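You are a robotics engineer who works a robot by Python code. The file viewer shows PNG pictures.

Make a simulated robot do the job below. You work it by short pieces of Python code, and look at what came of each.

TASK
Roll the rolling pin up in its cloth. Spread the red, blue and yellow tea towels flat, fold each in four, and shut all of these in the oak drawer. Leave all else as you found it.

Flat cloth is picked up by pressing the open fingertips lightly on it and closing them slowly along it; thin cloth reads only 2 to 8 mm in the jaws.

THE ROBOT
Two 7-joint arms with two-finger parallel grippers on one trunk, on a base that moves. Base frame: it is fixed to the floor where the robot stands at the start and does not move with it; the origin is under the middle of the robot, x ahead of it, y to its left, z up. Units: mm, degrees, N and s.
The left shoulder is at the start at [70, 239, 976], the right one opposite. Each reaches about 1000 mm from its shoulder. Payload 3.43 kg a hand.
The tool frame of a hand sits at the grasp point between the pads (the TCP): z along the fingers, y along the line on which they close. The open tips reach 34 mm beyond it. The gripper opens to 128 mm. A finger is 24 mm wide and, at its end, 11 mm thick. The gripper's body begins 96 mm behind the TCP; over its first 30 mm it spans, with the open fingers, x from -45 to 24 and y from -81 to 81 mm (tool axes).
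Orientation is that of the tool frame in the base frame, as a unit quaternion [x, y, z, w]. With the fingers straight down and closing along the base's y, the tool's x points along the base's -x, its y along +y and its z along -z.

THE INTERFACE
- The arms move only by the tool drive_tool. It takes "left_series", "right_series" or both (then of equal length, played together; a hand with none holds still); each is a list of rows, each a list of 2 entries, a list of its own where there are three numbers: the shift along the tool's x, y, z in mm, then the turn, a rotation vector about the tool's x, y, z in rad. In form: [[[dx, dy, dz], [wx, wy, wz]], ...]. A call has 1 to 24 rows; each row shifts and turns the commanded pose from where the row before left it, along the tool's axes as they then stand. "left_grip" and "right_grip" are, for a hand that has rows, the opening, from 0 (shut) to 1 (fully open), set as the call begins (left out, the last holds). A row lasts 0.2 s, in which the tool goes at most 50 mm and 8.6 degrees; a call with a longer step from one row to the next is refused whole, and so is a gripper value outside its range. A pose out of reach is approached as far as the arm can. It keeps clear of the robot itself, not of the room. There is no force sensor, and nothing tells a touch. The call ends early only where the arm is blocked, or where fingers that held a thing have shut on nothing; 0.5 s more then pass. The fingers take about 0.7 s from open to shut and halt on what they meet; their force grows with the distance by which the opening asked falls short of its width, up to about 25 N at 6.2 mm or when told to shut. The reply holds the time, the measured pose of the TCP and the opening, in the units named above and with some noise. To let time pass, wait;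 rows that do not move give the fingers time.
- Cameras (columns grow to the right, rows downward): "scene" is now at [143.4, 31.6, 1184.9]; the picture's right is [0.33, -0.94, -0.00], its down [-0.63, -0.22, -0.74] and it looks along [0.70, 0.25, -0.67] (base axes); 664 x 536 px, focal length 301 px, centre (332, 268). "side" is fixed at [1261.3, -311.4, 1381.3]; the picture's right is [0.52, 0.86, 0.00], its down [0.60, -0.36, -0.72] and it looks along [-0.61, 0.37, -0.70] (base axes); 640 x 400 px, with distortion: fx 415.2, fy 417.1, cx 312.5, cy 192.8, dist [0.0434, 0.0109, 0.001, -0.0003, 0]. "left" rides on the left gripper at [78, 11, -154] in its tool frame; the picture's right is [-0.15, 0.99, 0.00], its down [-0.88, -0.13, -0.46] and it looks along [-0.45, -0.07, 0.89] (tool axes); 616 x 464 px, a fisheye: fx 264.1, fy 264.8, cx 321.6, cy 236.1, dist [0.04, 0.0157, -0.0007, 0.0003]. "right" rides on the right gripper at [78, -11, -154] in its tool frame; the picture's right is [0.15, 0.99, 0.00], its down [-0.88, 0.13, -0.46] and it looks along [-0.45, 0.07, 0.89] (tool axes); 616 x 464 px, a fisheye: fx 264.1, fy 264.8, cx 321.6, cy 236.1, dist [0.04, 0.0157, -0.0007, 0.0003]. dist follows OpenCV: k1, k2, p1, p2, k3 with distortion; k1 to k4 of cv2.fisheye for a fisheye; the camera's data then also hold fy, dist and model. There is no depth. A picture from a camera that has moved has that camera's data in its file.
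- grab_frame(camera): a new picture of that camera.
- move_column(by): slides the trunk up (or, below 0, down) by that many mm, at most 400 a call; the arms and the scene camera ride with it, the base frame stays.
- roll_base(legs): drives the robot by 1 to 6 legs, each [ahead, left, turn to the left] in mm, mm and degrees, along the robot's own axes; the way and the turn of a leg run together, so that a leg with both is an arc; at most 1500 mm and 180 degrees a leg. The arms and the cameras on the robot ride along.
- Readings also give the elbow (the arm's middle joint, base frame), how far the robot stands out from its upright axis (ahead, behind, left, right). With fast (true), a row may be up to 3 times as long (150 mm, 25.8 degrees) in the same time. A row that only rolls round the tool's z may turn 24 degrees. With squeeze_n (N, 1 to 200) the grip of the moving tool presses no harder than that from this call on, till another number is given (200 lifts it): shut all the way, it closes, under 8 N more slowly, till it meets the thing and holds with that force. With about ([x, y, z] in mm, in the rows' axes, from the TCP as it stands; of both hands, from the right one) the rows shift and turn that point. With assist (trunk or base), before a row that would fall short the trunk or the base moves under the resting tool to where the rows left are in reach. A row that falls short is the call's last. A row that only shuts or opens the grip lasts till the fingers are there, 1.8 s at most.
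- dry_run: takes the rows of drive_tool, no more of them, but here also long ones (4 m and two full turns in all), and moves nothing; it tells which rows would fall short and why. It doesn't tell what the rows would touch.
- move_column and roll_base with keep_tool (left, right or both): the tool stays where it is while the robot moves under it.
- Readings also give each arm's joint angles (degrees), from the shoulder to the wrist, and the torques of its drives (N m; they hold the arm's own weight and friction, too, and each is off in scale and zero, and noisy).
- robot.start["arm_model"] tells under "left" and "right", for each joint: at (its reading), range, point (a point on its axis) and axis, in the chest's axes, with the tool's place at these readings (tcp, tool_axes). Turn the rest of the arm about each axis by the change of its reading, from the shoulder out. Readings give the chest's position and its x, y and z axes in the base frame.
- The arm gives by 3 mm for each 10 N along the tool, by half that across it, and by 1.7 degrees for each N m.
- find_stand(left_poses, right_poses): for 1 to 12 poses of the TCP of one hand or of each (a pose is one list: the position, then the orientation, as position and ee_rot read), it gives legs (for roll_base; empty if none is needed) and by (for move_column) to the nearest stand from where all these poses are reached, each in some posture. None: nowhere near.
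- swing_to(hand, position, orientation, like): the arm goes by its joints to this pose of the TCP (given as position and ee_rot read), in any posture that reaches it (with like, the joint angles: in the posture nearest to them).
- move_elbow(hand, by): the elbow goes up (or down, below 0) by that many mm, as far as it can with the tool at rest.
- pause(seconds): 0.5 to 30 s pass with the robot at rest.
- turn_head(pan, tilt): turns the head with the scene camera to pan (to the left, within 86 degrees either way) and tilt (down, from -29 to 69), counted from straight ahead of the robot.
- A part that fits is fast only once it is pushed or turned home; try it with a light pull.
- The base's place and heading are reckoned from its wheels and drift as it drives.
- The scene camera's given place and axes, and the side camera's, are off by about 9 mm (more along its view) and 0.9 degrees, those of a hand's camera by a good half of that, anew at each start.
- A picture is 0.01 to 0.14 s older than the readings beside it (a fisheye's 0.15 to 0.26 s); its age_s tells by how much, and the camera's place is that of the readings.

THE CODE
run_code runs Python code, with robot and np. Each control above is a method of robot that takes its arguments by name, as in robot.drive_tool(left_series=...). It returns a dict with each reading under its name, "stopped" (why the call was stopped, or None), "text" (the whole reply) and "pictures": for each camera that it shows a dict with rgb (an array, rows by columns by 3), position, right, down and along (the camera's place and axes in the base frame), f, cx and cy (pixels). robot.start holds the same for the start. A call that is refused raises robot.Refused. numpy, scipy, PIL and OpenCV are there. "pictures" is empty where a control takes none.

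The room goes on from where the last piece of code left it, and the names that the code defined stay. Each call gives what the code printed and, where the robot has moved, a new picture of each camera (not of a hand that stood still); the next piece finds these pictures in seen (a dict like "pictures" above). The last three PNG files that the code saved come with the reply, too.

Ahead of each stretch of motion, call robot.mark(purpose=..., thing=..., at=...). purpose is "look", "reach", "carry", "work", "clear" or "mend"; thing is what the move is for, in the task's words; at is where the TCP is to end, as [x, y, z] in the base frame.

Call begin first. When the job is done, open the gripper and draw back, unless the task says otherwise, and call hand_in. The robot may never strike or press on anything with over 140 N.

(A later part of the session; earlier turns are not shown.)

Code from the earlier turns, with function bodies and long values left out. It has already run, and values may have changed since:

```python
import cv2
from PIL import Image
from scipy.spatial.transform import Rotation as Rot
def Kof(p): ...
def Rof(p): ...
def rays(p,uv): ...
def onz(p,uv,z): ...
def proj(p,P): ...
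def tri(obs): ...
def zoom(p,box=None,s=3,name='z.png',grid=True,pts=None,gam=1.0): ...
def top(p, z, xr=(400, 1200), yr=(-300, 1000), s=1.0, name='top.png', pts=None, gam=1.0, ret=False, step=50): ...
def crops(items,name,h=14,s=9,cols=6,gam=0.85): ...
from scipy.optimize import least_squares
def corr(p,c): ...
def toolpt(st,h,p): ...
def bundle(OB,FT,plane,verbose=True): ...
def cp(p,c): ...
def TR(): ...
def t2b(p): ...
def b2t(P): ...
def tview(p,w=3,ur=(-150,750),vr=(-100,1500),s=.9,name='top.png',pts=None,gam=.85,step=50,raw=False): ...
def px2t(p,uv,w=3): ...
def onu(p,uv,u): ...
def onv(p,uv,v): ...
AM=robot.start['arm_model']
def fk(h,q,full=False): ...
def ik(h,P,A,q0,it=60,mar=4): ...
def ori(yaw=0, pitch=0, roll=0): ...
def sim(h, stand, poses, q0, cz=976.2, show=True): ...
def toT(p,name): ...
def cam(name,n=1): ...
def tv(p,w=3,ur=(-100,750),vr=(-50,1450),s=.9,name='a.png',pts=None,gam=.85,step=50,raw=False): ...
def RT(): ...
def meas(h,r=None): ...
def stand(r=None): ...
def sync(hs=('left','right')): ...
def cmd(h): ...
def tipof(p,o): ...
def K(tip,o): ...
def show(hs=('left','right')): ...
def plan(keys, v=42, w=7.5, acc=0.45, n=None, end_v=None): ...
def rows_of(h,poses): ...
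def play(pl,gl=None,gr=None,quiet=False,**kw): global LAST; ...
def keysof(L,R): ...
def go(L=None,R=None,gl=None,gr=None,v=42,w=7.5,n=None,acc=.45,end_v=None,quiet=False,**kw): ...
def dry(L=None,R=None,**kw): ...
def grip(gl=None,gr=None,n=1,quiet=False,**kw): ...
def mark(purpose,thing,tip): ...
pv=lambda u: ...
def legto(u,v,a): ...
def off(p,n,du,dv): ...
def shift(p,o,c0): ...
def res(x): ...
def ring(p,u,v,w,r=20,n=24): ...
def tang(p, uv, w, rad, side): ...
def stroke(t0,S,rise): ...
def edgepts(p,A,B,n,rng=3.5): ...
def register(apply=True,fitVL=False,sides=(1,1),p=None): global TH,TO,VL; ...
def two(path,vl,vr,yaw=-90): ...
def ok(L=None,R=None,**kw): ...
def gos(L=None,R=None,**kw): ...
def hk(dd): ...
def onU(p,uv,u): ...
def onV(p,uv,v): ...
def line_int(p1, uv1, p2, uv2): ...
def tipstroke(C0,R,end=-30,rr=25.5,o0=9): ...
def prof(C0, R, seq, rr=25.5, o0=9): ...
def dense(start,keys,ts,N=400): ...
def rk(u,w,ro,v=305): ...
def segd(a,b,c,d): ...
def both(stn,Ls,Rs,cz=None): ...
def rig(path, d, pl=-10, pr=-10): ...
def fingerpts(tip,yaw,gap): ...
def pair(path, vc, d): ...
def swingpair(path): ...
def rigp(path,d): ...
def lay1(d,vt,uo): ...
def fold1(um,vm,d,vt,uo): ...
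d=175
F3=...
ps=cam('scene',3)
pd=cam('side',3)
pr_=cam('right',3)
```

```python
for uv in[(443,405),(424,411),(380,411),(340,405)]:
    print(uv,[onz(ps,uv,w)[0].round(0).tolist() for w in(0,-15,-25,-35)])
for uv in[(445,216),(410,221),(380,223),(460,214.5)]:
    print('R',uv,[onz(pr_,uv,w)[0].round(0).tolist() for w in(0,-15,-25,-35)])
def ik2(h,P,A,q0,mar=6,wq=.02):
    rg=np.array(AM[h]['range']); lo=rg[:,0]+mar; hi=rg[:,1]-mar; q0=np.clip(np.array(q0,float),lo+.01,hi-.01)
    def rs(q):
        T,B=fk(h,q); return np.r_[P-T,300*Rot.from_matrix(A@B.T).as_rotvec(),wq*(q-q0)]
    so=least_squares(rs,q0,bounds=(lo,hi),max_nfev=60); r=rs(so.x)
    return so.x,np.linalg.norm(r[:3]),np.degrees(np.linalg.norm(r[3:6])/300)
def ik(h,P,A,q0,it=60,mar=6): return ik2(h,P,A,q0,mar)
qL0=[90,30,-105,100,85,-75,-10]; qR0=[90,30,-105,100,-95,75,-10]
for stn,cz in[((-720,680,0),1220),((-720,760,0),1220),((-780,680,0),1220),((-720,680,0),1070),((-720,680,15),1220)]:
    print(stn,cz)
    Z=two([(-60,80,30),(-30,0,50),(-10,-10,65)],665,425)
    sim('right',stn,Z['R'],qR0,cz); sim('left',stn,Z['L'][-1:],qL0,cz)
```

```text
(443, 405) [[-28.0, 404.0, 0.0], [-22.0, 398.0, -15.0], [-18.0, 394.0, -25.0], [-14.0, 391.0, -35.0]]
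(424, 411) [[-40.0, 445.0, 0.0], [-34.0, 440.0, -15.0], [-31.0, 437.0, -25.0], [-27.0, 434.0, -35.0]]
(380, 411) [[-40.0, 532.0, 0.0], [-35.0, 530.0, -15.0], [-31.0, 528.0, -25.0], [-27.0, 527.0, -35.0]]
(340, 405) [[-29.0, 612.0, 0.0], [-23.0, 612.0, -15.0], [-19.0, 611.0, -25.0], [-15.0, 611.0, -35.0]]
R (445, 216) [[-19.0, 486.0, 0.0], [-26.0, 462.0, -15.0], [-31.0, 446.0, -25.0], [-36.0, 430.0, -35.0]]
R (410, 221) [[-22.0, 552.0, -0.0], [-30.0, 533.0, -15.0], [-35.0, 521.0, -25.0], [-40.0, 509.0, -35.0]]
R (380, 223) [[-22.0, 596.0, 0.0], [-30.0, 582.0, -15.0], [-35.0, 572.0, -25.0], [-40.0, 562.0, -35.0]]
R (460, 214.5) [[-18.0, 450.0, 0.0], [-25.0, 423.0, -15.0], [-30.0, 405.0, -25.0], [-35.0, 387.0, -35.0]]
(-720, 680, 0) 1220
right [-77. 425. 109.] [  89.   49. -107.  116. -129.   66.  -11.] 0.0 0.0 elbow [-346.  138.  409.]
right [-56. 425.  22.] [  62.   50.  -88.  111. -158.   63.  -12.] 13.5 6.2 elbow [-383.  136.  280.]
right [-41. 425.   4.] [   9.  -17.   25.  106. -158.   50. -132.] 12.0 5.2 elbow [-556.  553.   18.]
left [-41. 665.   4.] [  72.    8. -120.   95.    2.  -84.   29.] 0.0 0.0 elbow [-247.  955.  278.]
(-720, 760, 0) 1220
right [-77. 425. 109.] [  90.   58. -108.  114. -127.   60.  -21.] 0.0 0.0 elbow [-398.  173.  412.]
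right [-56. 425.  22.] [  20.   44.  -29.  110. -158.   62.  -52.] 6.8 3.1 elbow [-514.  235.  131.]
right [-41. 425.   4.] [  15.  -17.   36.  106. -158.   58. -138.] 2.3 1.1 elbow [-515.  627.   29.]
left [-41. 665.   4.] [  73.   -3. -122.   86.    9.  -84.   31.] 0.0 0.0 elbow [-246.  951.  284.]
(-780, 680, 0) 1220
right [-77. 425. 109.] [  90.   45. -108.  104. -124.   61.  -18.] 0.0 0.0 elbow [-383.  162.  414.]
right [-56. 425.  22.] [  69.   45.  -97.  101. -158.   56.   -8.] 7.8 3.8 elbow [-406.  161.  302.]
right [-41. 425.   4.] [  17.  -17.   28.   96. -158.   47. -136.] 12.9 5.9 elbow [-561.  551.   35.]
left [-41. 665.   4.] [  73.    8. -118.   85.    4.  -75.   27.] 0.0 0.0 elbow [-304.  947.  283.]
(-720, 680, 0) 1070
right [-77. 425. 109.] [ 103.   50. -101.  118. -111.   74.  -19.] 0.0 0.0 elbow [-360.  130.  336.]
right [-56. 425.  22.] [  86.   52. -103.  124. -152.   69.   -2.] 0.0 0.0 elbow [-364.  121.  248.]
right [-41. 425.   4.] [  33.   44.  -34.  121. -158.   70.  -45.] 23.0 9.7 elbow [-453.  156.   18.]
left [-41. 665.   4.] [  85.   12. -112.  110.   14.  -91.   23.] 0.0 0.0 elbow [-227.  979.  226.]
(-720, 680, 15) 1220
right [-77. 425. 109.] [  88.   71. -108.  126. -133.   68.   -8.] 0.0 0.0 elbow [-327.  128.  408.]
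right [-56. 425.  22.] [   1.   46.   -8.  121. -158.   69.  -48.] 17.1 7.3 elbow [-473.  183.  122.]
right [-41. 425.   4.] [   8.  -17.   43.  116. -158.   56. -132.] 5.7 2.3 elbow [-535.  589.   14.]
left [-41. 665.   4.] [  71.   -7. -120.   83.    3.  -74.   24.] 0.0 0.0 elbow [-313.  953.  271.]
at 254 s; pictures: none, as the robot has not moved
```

```python
def edge(path,vl,vr):
    # rows (u,w,tilt): fingers tilted away from the robot, closing in the u-w plane; right hand mirrored
    return dict(L=[K((u,vl,w),ori(-90,0,t)) for u,w,t in path],R=[K((u,vr,w),ori(90,0,-t)) for u,w,t in path])
qRf=[90,30,-105,100,85,-75,-45]
Z=edge([(-110,90,55),(-10,-10,70),(100,250,55),(120,390,50)],665,425); Z2=edge([(-200,300,30),(-205,183,25),(-20,5,25),(-205,-165,0)],746,506)
sim('right',(-730,590,0),Z['R']+Z2['R'],qRf,1220); sim('left',(-730,590,0),Z['L']+Z2['L'],qL0,1220)
mark('clear','red tea towel',(290,720,150))
grip(gl=20,gr=20,squeeze_n=200,quiet=True)
F4=rigp([(-8+d,700,40,-180,27,-1,-1)],d)
gos(L=F4['L']+[K((335,725,100),ori(-165,0,18)),K((290,730,150),ori(-125,0,15))],R=F4['R']+[K((0,665,130),ori(-180,0,15)),K((70,480,220),ori(-170,0,0))])
LAST=robot.roll_base(legs=[legto(-730,590,0)]); sync(); register(sides=(1,1)); show()
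```

```text
right [-138.  425.  110.] [ 68.  42. -98. 132.   8. -89.   6.] 0.0 0.0 elbow [-344.   90.  291.]
right [-42. 425.   2.] [  59.   35. -104.  104.  -19.  -73.   18.] 0.0 0.0 elbow [-347.  131.  227.]
right [ 72. 425. 270.] [ 88.  35. -90. 100.  36. -70. -14.] 0.0 0.0 elbow [-290.  132.  410.]
right [ 94. 425. 412.] [ 99.  31. -83.  89.  55. -75. -29.] 0.0 0.0 elbow [-282.  158.  491.]
right [-217.  506.  329.] [105.  29. -86. 133.  78. -97.  12.] 0.0 0.0 elbow [-283.  172.  526.]
right [-219.  506.  214.] [ 94.  29. -93. 133.  67. -93.  14.] 0.0 0.0 elbow [-270.  172.  447.]
right [-34. 506.  36.] [  80.   24. -103.   94.   54.  -68.   -9.] 0.0 0.0 elbow [-262.  208.  348.]
right [-205.  506. -131.] [  66.   23. -107.   93.   65.  -67.  -11.] 0.0 0.0 elbow [-291.  213.  250.]
left [-138.  665.  110.] [  80.   25. -111.  127.   15.  -95.   21.] 0.0 0.0 elbow [-267.  983.  341.]
left [-42. 665.   2.] [  70.   20. -121.  100.   -9.  -83.   30.] 0.0 0.0 elbow [-276.  947.  269.]
left [ 72. 665. 270.] [  96.   23. -102.   96.   39.  -69.   -2.] 0.0 0.0 elbow [-256.  970.  463.]
left [ 94. 665. 412.] [106.  21. -94.  85.  59. -72. -20.] 0.0 0.0 elbow [-264.  952.  538.]
left [-217.  746.  329.] [113.  41. -95. 137.  80. -87.   7.] 0.0 0.0 elbow [-341. 1083.  558.]
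left [-219.  746.  214.] [ 101.   40. -103.  137.   67.  -84.   10.] 0.0 0.0 elbow [-316. 1079.  485.]
left [-34. 746.  36.] [  85.   31. -110.   97.   56.  -61.  -10.] 0.0 0.0 elbow [-279. 1023.  379.]
left [-205.  746. -131.] [  71.   30. -115.   97.   67.  -60.  -13.] 0.0 0.0 elbow [-298. 1016.  286.]
11 rows
left tip [290.1 728.9 148.9] err [ 0.3 -1.3 -1. ] [0.2 0.3 0. ] gap 19.6 q [98, 27, -104, 91, 90, -67, -61] tq [29.1, -1.25, 10.24, 0.05, -0.09, 0.25, 0.09]
right tip [ 69.  481.1 219.3] err [-1.1  1.1 -0.7] [-0.  -0.1 -0.4] gap 19.9 q [108, 40, -100, 124, -78, 83, 73] tq [23.45, -2.05, 10.09, -2.25, -0.23, 0.25, 0.02]
stand [-418.5  641.2    0.1] chest [86.5, 193.5, 1219.5] t 258.4
reg du,dv,dth,dVL [0.19, -0.42, 0.08, 0.0] n 47 24 25 inl 44 17 17
left tip [-28.8 677.6 150.9] err [0. 0. 0.] [0. 0. 0.] gap 19.6 q [98, 27, -104, 91, 90, -66, -61] tq [28.99, -1.72, 9.94, -0.6, -0.14, 0.26, 0.09]
right tip [-249.9  429.4  220.1] err [0. 0. 0.] [0. 0. 0.] gap 19.9 q [108, 39, -100, 124, -78, 83, 73] tq [22.77, -2.34, 9.81, -2.65, -0.38, 0.29, -0.03]
stand [-734.2  589.3   -0.1] chest [-194.5, 27.6, 1219.6] t 260.4
at 260 s; pictures: scene, right, left, side
```

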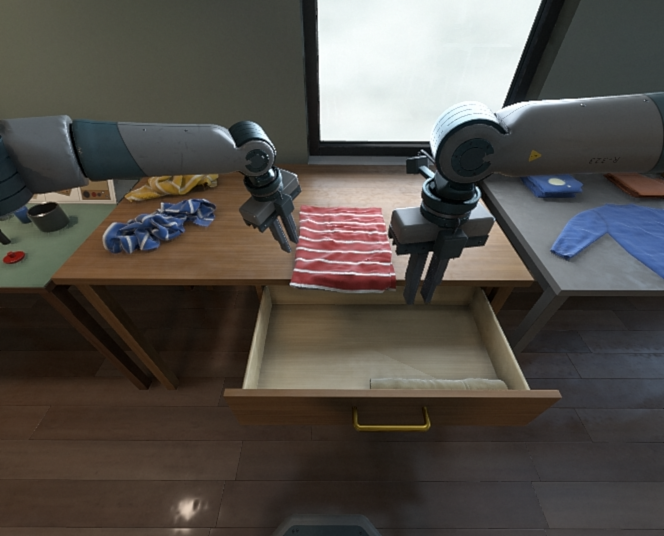

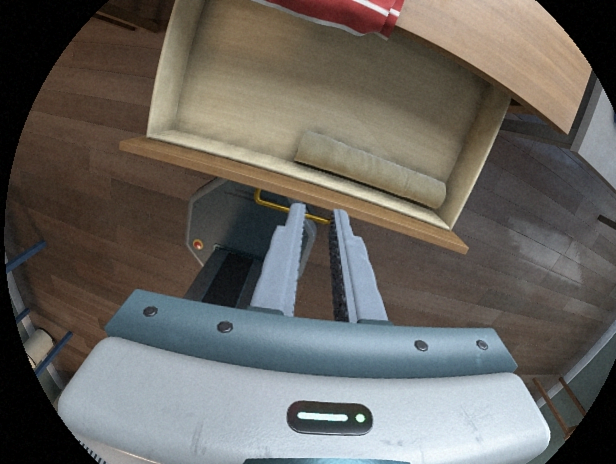

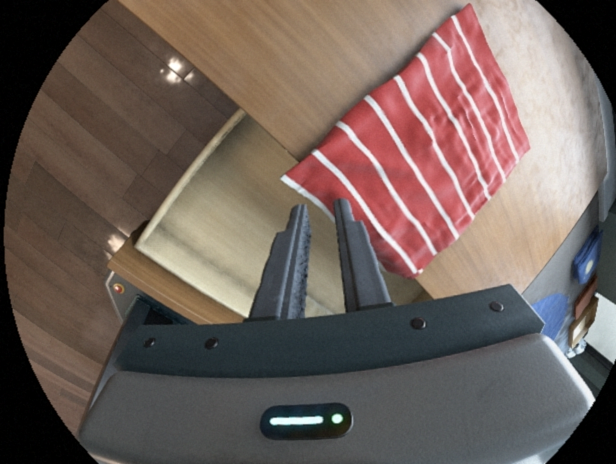

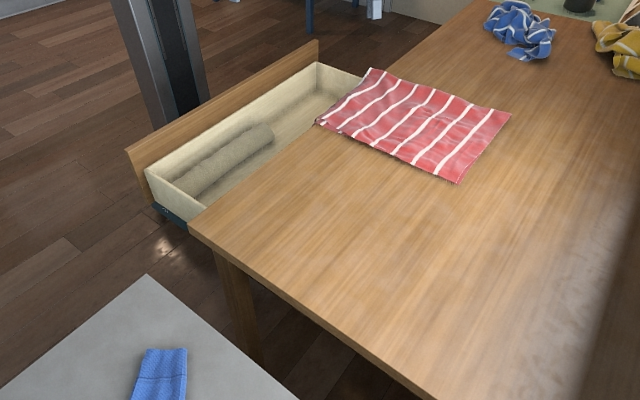

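```python
mark('reach','red tea towel (overhanging edge)',(-4,435,2))
p,o=K((-95,432,110),ori(90,0,-55))
LAST=robot.swing_to(hand='right',position=t2b(p).tolist(),orientation=(RT()*o).as_quat().tolist(),like=[70,41,-98,128,10,-86,4]); sync(('right',)); show()
```

```text
left tip [-27.3 678.4 149.5] err [ 1.6  0.9 -1.4] [-0.1  0.2 -0.1] gap 19.6 q [98, 27, -104, 91, 89, -66, -60] tq [29.25, -1.27, 10.83, -0.32, -0.17, 0.24, 0.02]
right tip [-94.7 432.3 110. ] err [0. 0. 0.] [0. 0. 0.] gap 19.9 q [69, 41, -94, 131, 11, -90, 3] tq [22.13, 2.46, 8.89, 2.85, -1.07, 0.2, 0.03]
stand [-734.2  589.3   -0.1] chest [-190.7, 30.1, 1219.5] t 265.6
at 266 s; pictures: scene, right, side
```

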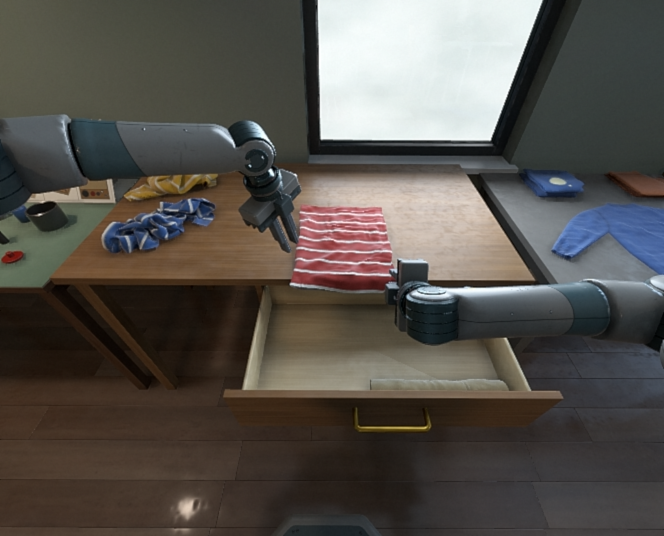

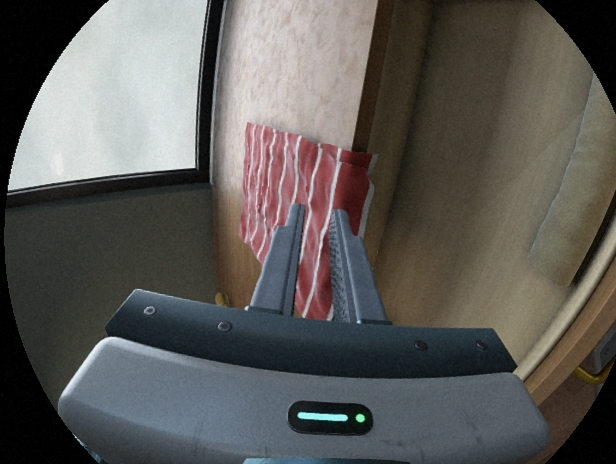

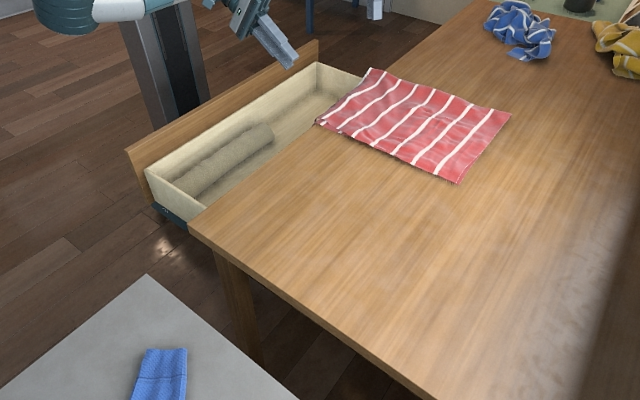

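```python
gos(L=[K((-55,675,80),ori(-100,0,45)),K((-52,665,-3),ori(-90,0,72))],R=[K((-75,434,55),ori(90,0,-65)),K((-52,436,-3),ori(90,0,-72))],gl=62,gr=62)
pl_=cam('left',3); pr_=cam('right',3); ps=cam('scene',3); pd=cam('side',3)
zoom(pl_,(200,90,440,330),4,'a.png',gam=.8); zoom(pr_,(200,90,440,330),4,'b.png',gam=.8)
```

```text
11 rows
left tip [-50.7 665.3  -3.6] err [ 1.3  0.3 -0.6] [-0.3  0.1 -0. ] gap 62.2 q [64, 23, -114, 106, -17, -88, 24] tq [23.83, -0.88, 8.27, 4.99, -1.01, -0.56, 0.11]
right tip [-52.7 435.5  -2.9] err [-0.6 -0.6  0.1] [-0.1  0.1  0.2] gap 61.6 q [55, 36, -102, 110, -24, -79, 15] tq [20.38, 3.96, 8.11, 3.99, -1.34, 0.16, 0.06]
stand [-734.2  589.3   -0. ] chest [-191.1, 29.7, 1220.2] t 268.2
at 268 s; pictures: scene, right, left, side, a.png, b.png
```

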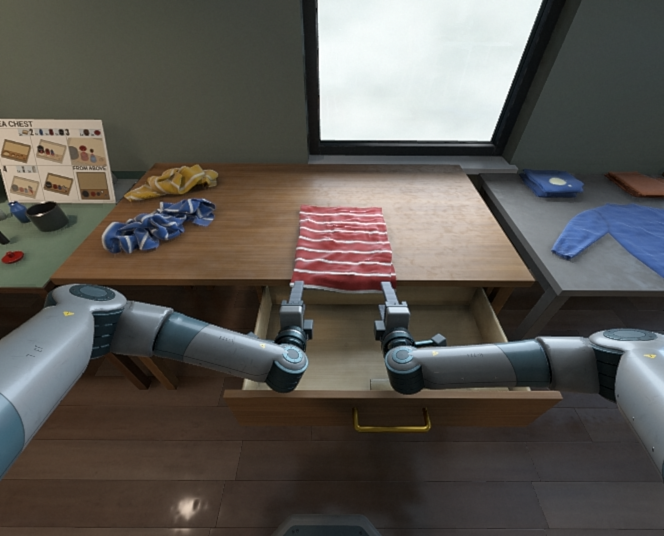

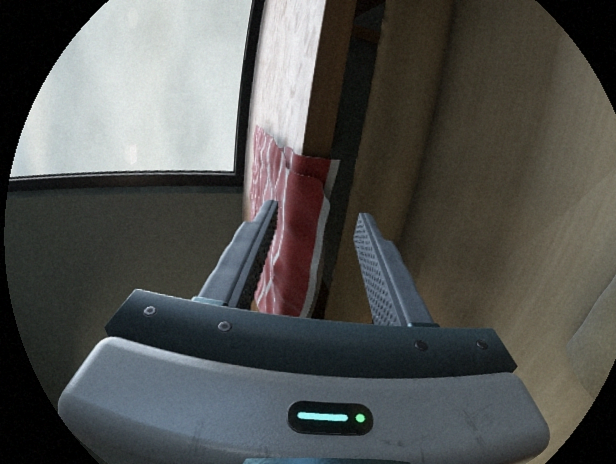

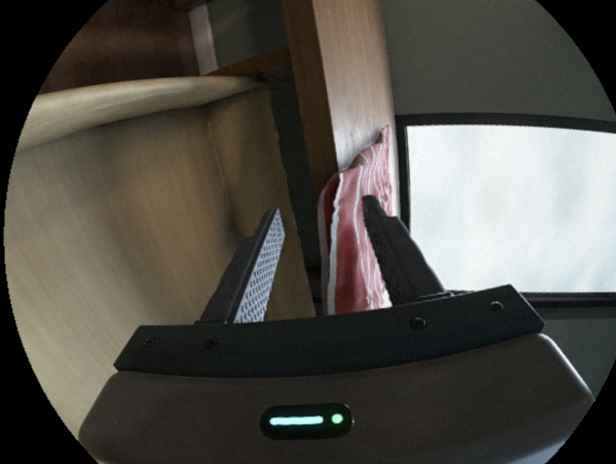

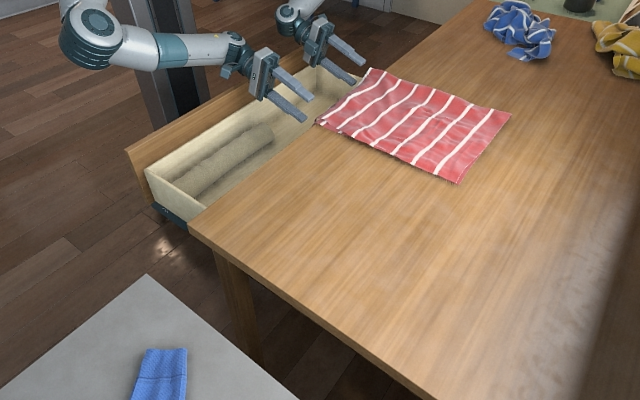

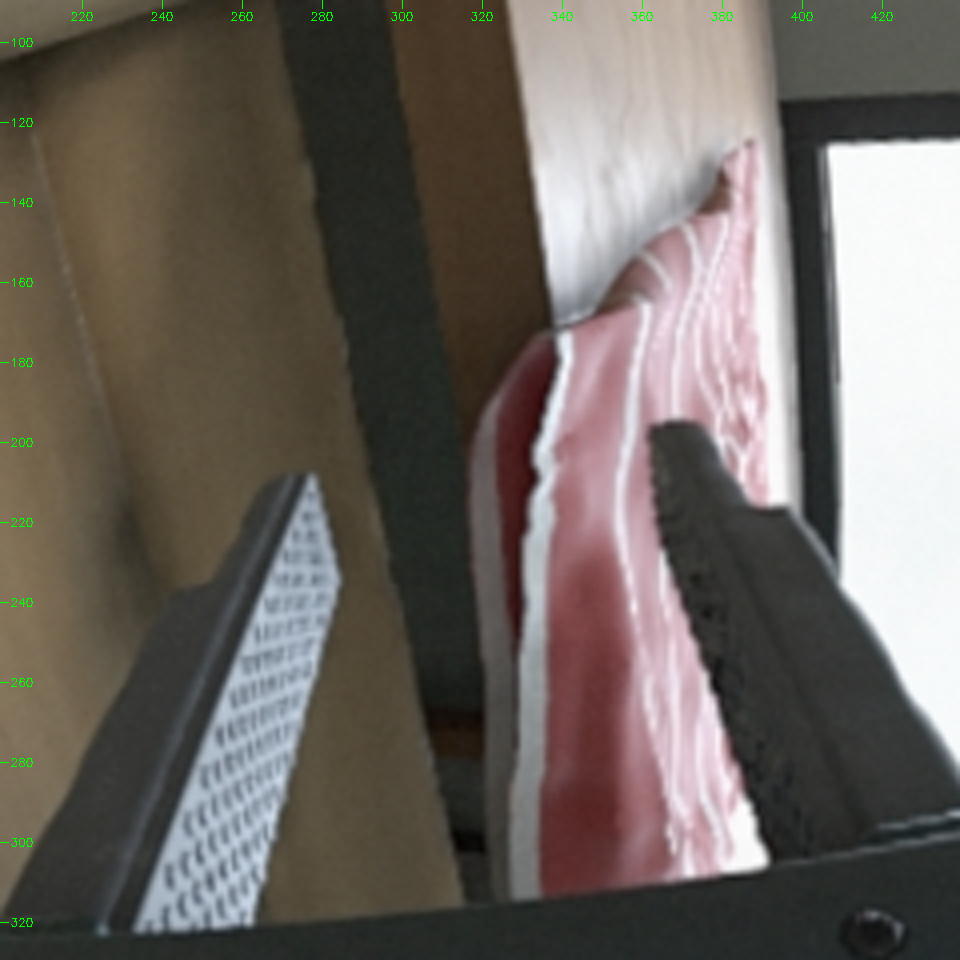

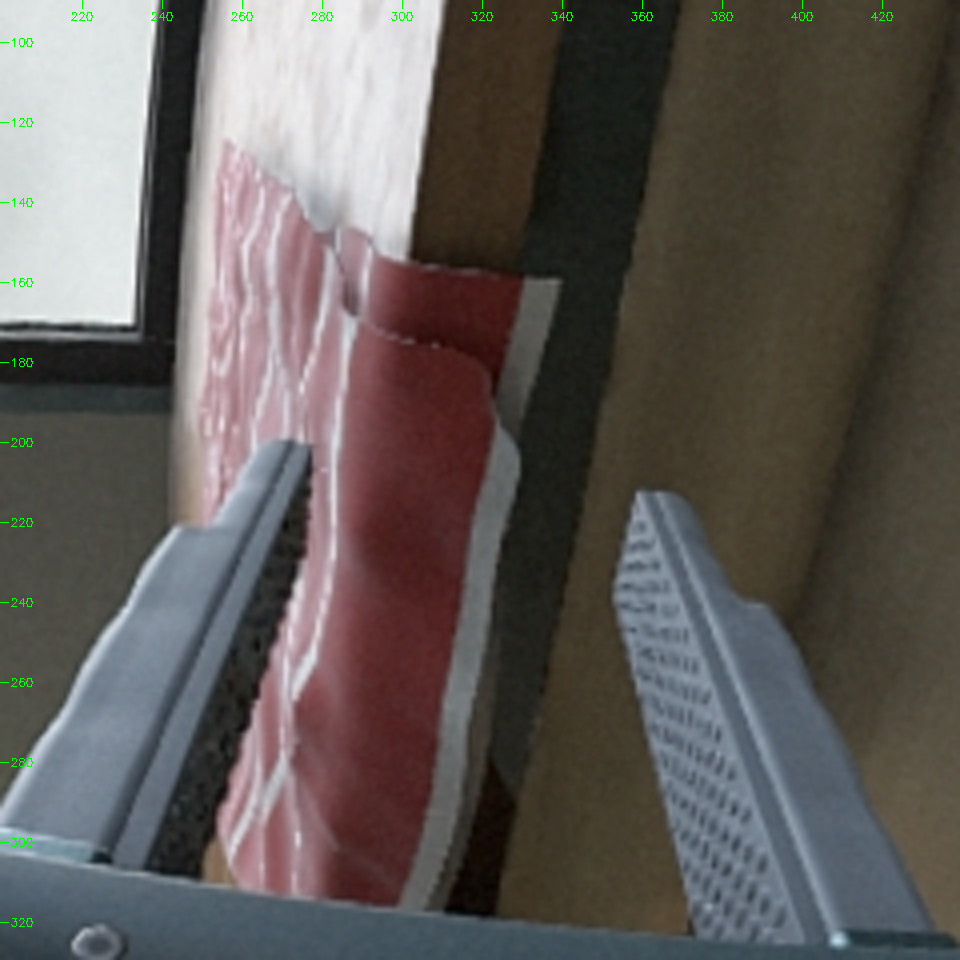

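```python
for uv in[(339.5,159.5),(329.5,205),(326,230),(303,155)]:
    print('R',uv,[onU(pr_,uv,u)[0].round(0).tolist() for u in(0,-15,-22,-30,-36)])
for uv in[(338,172),(318,200),(317,215),(333,205)]:
    print('L',uv,[onU(pl_,uv,u)[0].round(0).tolist() for u in(0,-15,-22,-30,-36)])
zoom(ps,(280,255,410,305),9,'a.png',gam=.8)
print(tri([(pl_,(339,172)),(pd,(370,67))]))
```

```text
R (339.5, 159.5) [[0.0, 395.0, -37.0], [-15.0, 392.0, -30.0], [-22.0, 391.0, -27.0], [-30.0, 390.0, -23.0], [-36.0, 389.0, -21.0]]
R (329.5, 205) [[0.0, 442.0, -35.0], [-15.0, 436.0, -28.0], [-22.0, 433.0, -25.0], [-30.0, 430.0, -22.0], [-36.0, 428.0, -19.0]]
R (326, 230) [[0.0, 470.0, -36.0], [-15.0, 462.0, -29.0], [-22.0, 459.0, -26.0], [-30.0, 455.0, -23.0], [-36.0, 451.0, -20.0]]
R (303, 155) [[0.0, 394.0, -1.0], [-15.0, 392.0, 4.0], [-22.0, 390.0, 6.0], [-30.0, 389.0, 8.0], [-36.0, 388.0, 10.0]]
L (338, 172) [[0.0, 688.0, -2.0], [-15.0, 692.0, 2.0], [-22.0, 693.0, 4.0], [-30.0, 695.0, 7.0], [-36.0, 697.0, 8.0]]
L (318, 200) [[0.0, 662.0, -25.0], [-15.0, 667.0, -20.0], [-22.0, 670.0, -17.0], [-30.0, 673.0, -14.0], [-36.0, 675.0, -11.0]]
L (317, 215) [[0.0, 646.0, -29.0], [-15.0, 653.0, -23.0], [-22.0, 656.0, -20.0], [-30.0, 659.0, -17.0], [-36.0, 662.0, -14.0]]
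L (333, 205) [[0.0, 656.0, -11.0], [-15.0, 662.0, -6.0], [-22.0, 665.0, -4.0], [-30.0, 668.0, -1.0], [-36.0, 670.0, 1.0]]
(array([-33. , 695.6,   7.6]), array([0.8, 0.8]))
at 268 s; pictures: a.png
```

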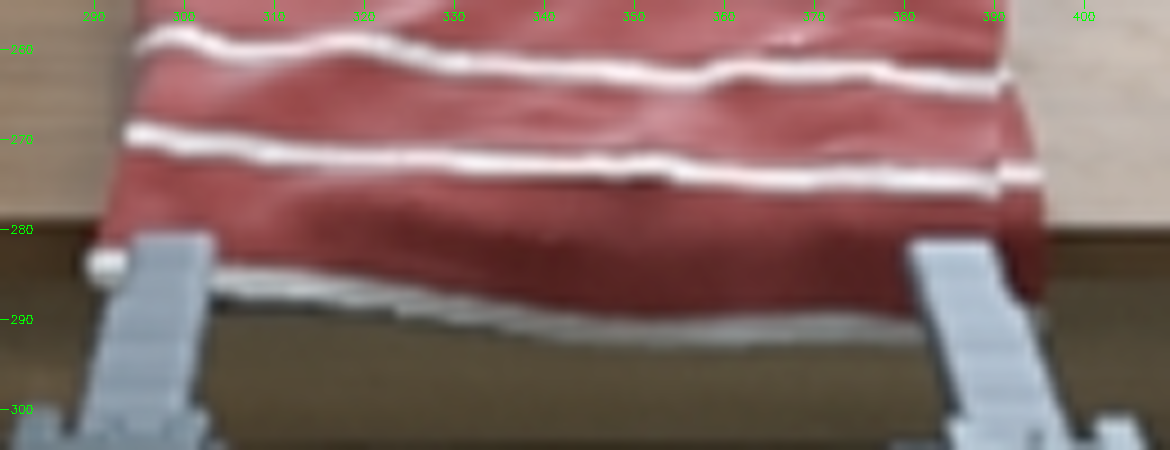

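```python
def scoop(Ts,gap,tilt=72):
    a=np.radians(90-tilt); return [(u+gap/2*np.sin(a),w+gap/2*np.cos(a),tilt) for u,w in Ts]
gos(**edge(scoop([(-35,-40),(0,-40.5)],62),676,433),v=25,quiet=True)
gos(**edge(scoop([(-3,-30),(-9,-18),(-13,-6)],62),676,433),v=12)
pl_=cam('left',3); pr_=cam('right',3)
Image.fromarray(np.hstack([cv2.resize((255*(p['rgb'][110:330,230:420]/255.)**.7).astype(np.uint8),None,fx=4,fy=4,interpolation=cv2.INTER_CUBIC) for p in(pl_,pr_)])).save('a.png')
```

```text
5 rows
left tip [ -2.5 676.4  21.6] err [ 1.   0.5 -1.7] [-0.3  0.3 -0. ] gap 62.2 q [67, 25, -111, 103, -13, -82, 22] tq [25.55, -0.06, 9.58, 4.1, -0.89, -0.53, 0.1]
right tip [ -3.3 432.4  22.6] err [ 0.2 -0.7 -0.8] [0.  0.2 0.1] gap 61.6 q [59, 35, -100, 107, -19, -74, 14] tq [23.37, 3.98, 9.41, 3.6, -1.18, -0.1, -0.08]
stand [-734.2  589.3   -0.1] chest [-191.0, 29.9, 1218.9] t 270.8
at 271 s; pictures: scene, right, left, side, a.png
```

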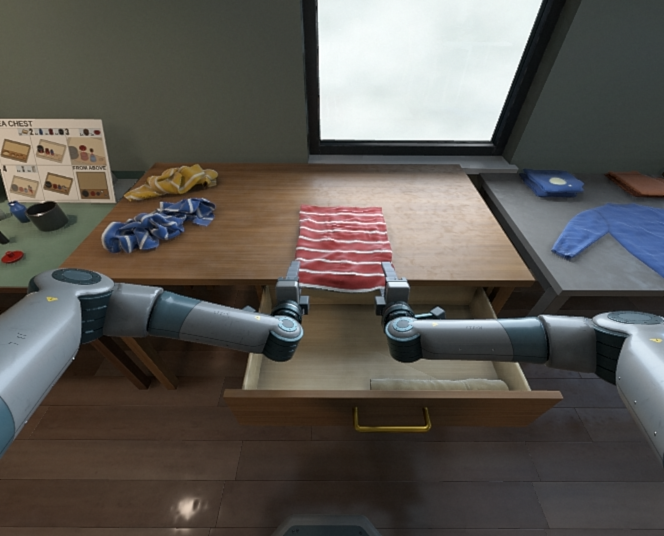

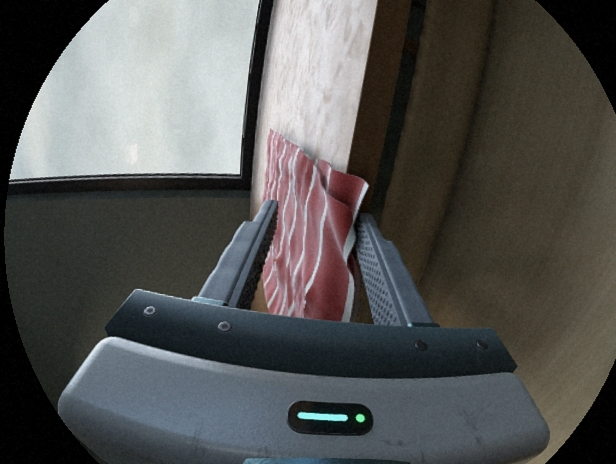

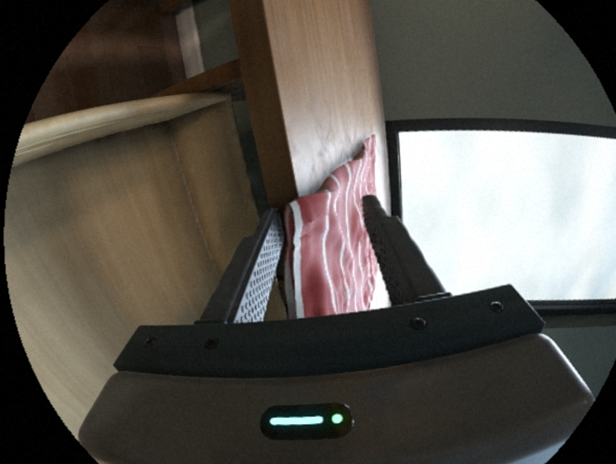

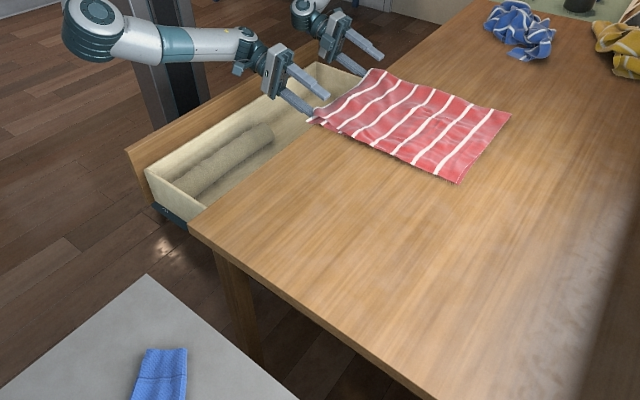

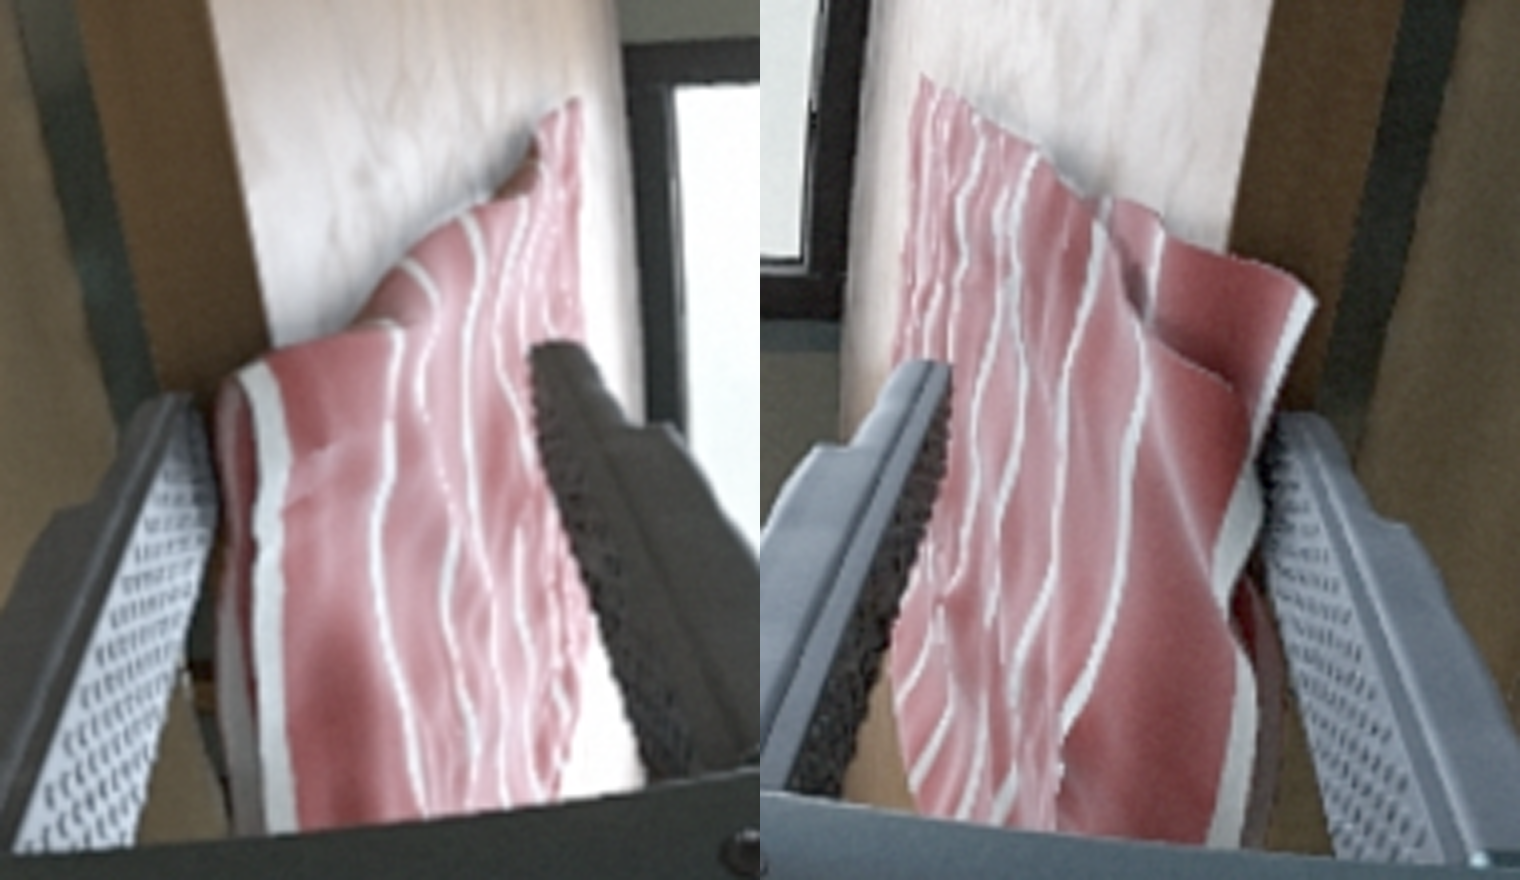

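```python
go(**edge([(-4,7,72)],676,433),n=2,acc=1,gl=0,gr=0,squeeze_n=24)
pl_=cam('left',3); pr_=cam('right',3)
Image.fromarray(np.hstack([cv2.resize((255*(p['rgb'][110:330,230:420]/255.)**.7).astype(np.uint8),None,fx=4,fy=4,interpolation=cv2.INTER_CUBIC) for p in(pl_,pr_)])).save('a.png')
```

```text
2 rows
left tip [ -2.4 676.9   5.9] err [ 1.6  0.9 -1. ] [-0.2  0.2 -0. ] gap 2.8 q [66, 24, -112, 101, -14, -81, 23] tq [25.07, -1.12, 8.7, 4.37, -0.65, -0.42, 0.0]
right tip [ -4.4 433.    6.6] err [-0.3 -0.1 -0.3] [-0.   0.3  0.2] gap 3.1 q [58, 35, -100, 105, -20, -74, 15] tq [23.02, 4.46, 8.76, 3.86, -1.22, 0.05, 0.05]
stand [-734.2  589.3   -0.1] chest [-191.0, 29.9, 1219.9] t 271.9
at 272 s; pictures: scene, right, left, side, a.png
```

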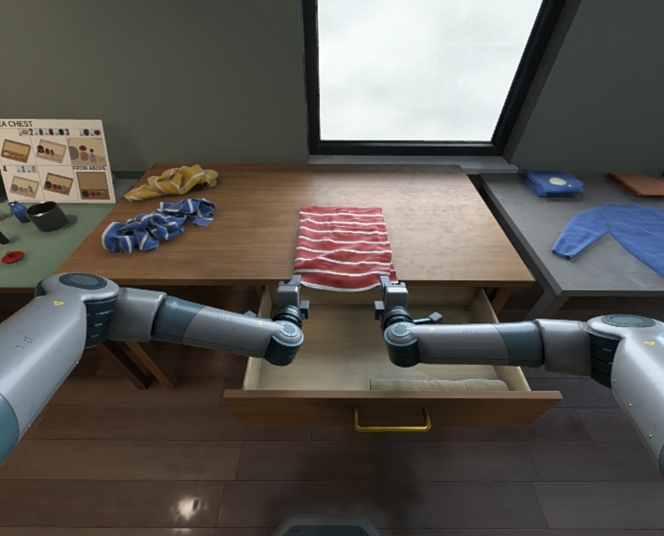

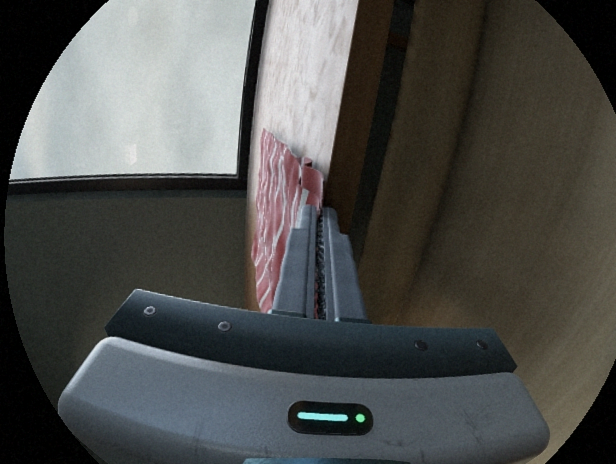

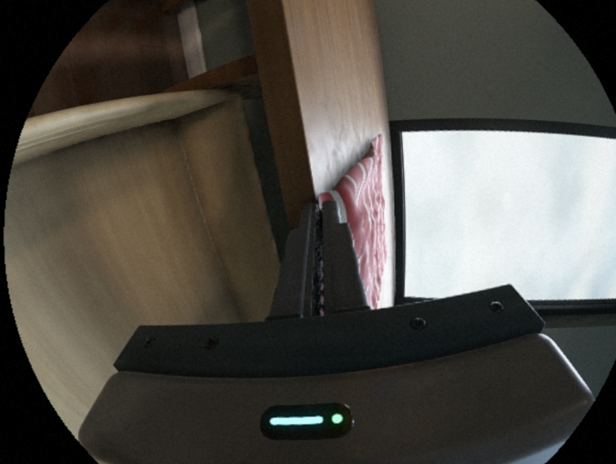

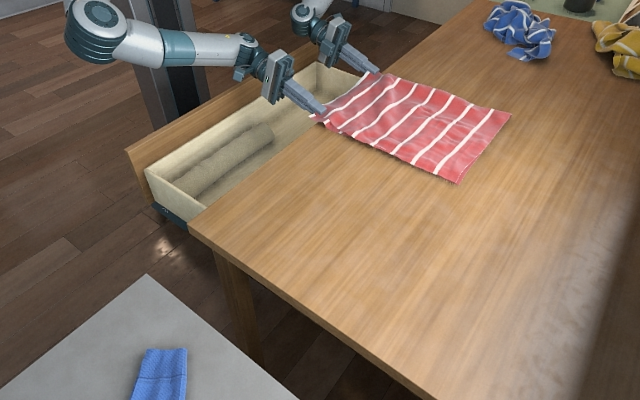

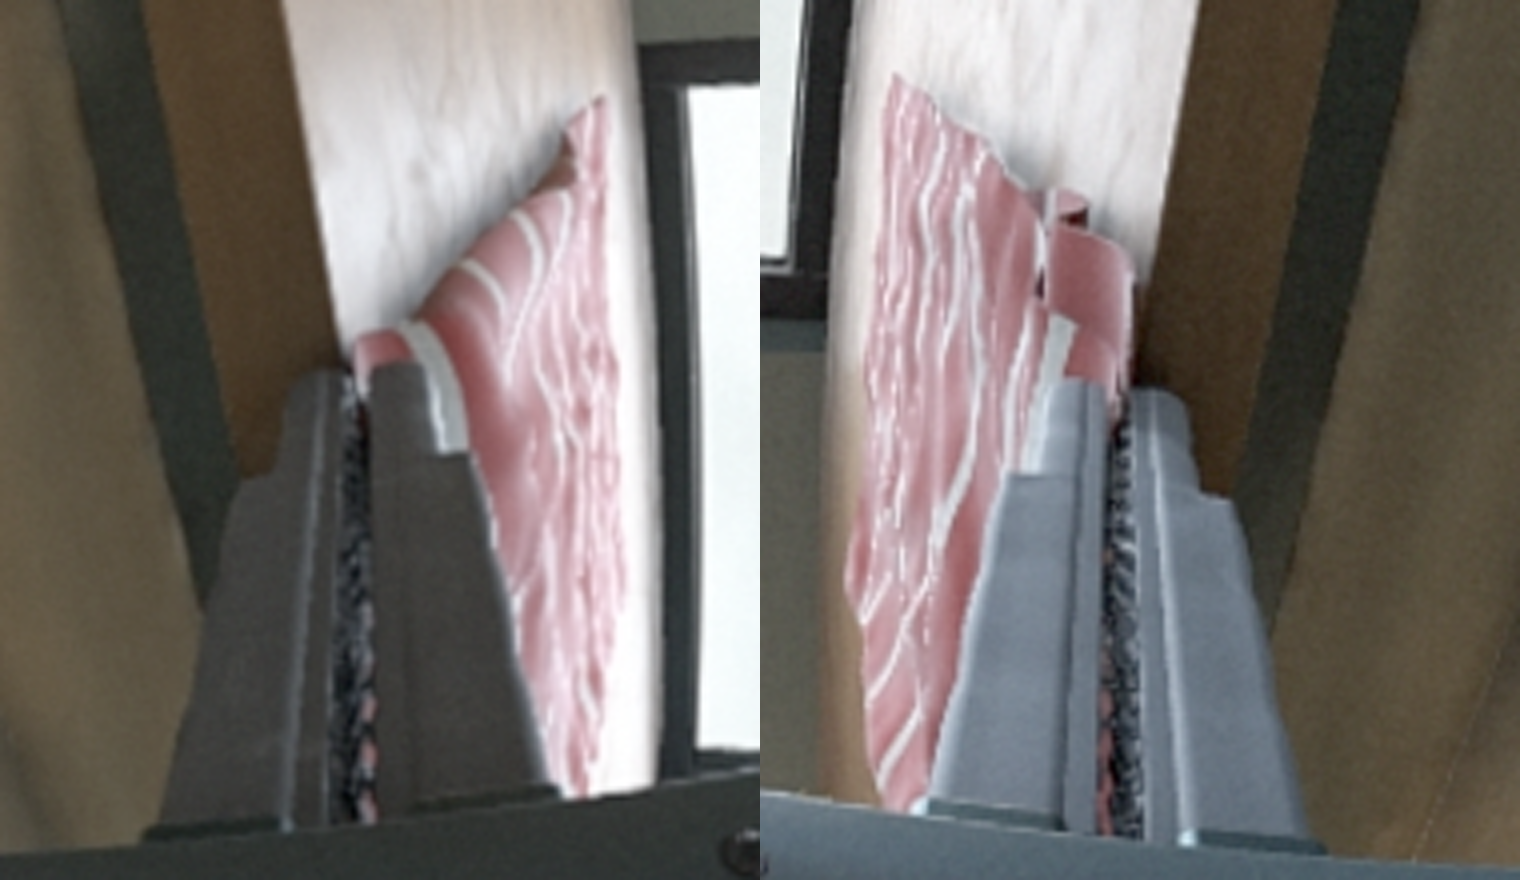

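```python
mark('work','red tea towel (second fold, into the oak drawer)',(-200,758,-176))
a=edge([(0,60,62),(25,200,45)],677,432); b=edge([(50,385,35)],700,453)
gos(L=a['L']+b['L'],R=a['R']+b['R'],v=38)
ps=cam('scene',3); pd=cam('side',3)
zoom(ps,(240,60,440,290),4,'a.png',gam=.7); zoom(pd,(300,0,460,150),6,'b.png')
```

```text
12 rows
left tip [ 52.3 701.2 383.9] err [ 2.2  1.4 -1.2] [-0.2 -0.2 -0.2] gap 2.8 q [108, 26, -89, 88, 74, -83, -27] tq [29.49, -1.33, 10.01, -0.81, -0.66, 0.33, 0.13]
right tip [ 51.3 453.5 384.8] err [ 1.3  0.7 -0.2] [-0.4 -0.   0. ] gap 3.1 q [103, 28, -81, 89, 70, -88, -30] tq [29.6, -1.1, 10.63, -1.73, -0.74, 0.58, -0.07]
stand [-734.2  589.3   -0.1] chest [-190.1, 30.4, 1219.5] t 275.1
at 275 s; pictures: scene, right, left, side, a.png, b.png
```

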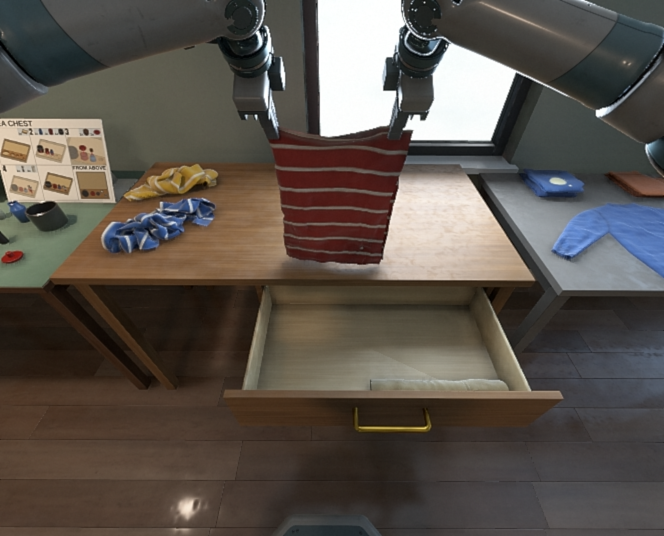

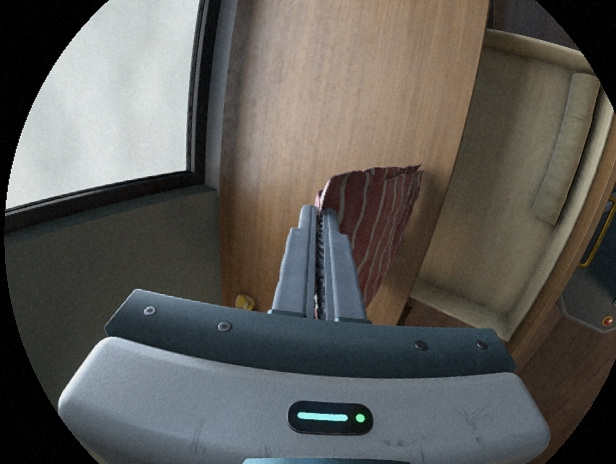

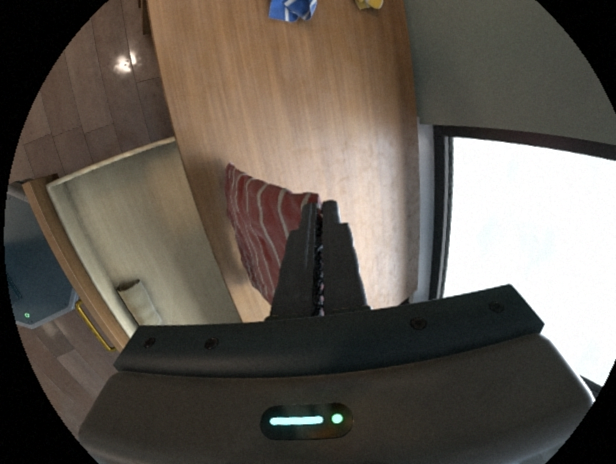

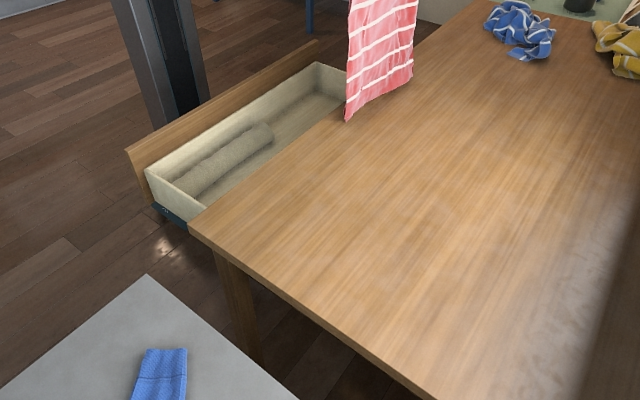

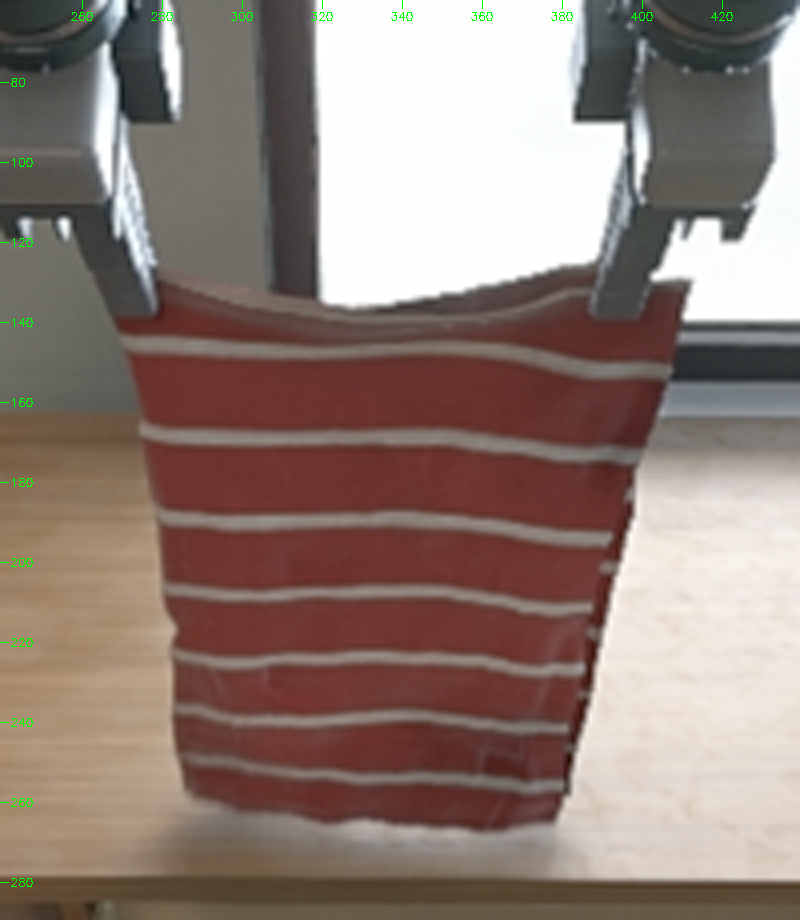

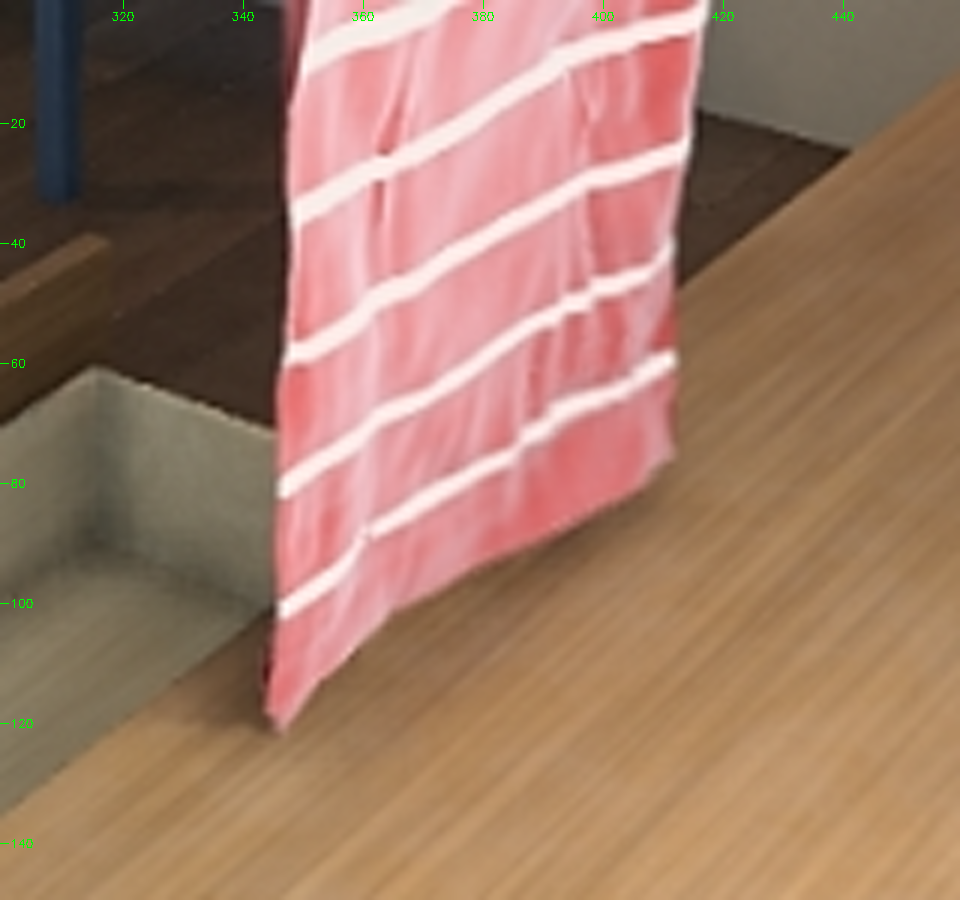

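```python
print(tri([(ps,(378.5,265)),(pd,(346,121))]),tri([(ps,(286,258)),(pd,(412,75))]),onU(ps,(412,130),45),onU(ps,(268,137),50))
Zs=edge([(-90,370,28),(-215,280,18),(-238,195,15)],758,509); Zs['L'][0]=edge([(-90,370,28)],735,486)['L'][0]; Zs['R'][0]=edge([(-90,370,28)],735,486)['R'][0]
Zb=edge([(-215,160,16),(-120,62,22),(-36,-30,25)],758,509); Zc=edge([(-100,-58,14),(-160,-115,4),(-200,-176,0)],758,509)
print(ok(L=Zs['L']+Zb['L']+Zc['L'],R=Zs['R']+Zb['R']+Zc['R']))
both(stand(),Zs['L']+Zb['L']+Zc['L'],Zs['R']+Zb['R']+Zc['R'])
```

```text
(array([ 56.1, 441.1,   4.4]), array([1.6, 1.6])) (array([ 82.5, 718. ,   8.4]), array([3.6, 3.6])) [[ 45.  417.7 393.8]] [[ 50.  711.4 376.3]]
True
L [111.  36. -88. 111.  84. -90. -15.] 0 R [105.  29. -79. 109.  80. -97. -12.] 0 dist 249
L [107.  43. -90. 130.  89. -90.  -2.] 0 R [100.  28. -81. 126.  87. -98.   6.] 0 dist 249
L [ 99.  43. -95. 135.  81. -87.   3.] 0 R [ 92.  29. -87. 130.  80. -95.  10.] 0 dist 249
L [ 95.  42. -97. 132.  75. -85.   1.] 0 R [ 89.  29. -89. 127.  74. -93.   8.] 0 dist 249
L [  86.   39. -103.  117.   57.  -75.   -5.] 0 R [ 81.  28. -97. 113.  57. -82.  -1.] 0 dist 249
L [  78.   33. -105.   97.   51.  -63.  -11.] 0 R [  75.   23. -101.   93.   49.  -69.   -9.] 0 dist 249
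L [  77.   34. -106.  100.   60.  -65.  -14.] 0 R [  73.   24. -100.   95.   59.  -72.  -11.] 0 dist 249
L [  72.   33. -108.   97.   66.  -65.  -17.] 0 R [  68.   23. -101.   93.   64.  -71.  -13.] 0 dist 249
L [  67.   32. -109.   94.   65.  -62.  -18.] 0 R [  63.   22. -103.   90.   63.  -68.  -14.] 0 dist 249
at 278 s; pictures: scene, side
```

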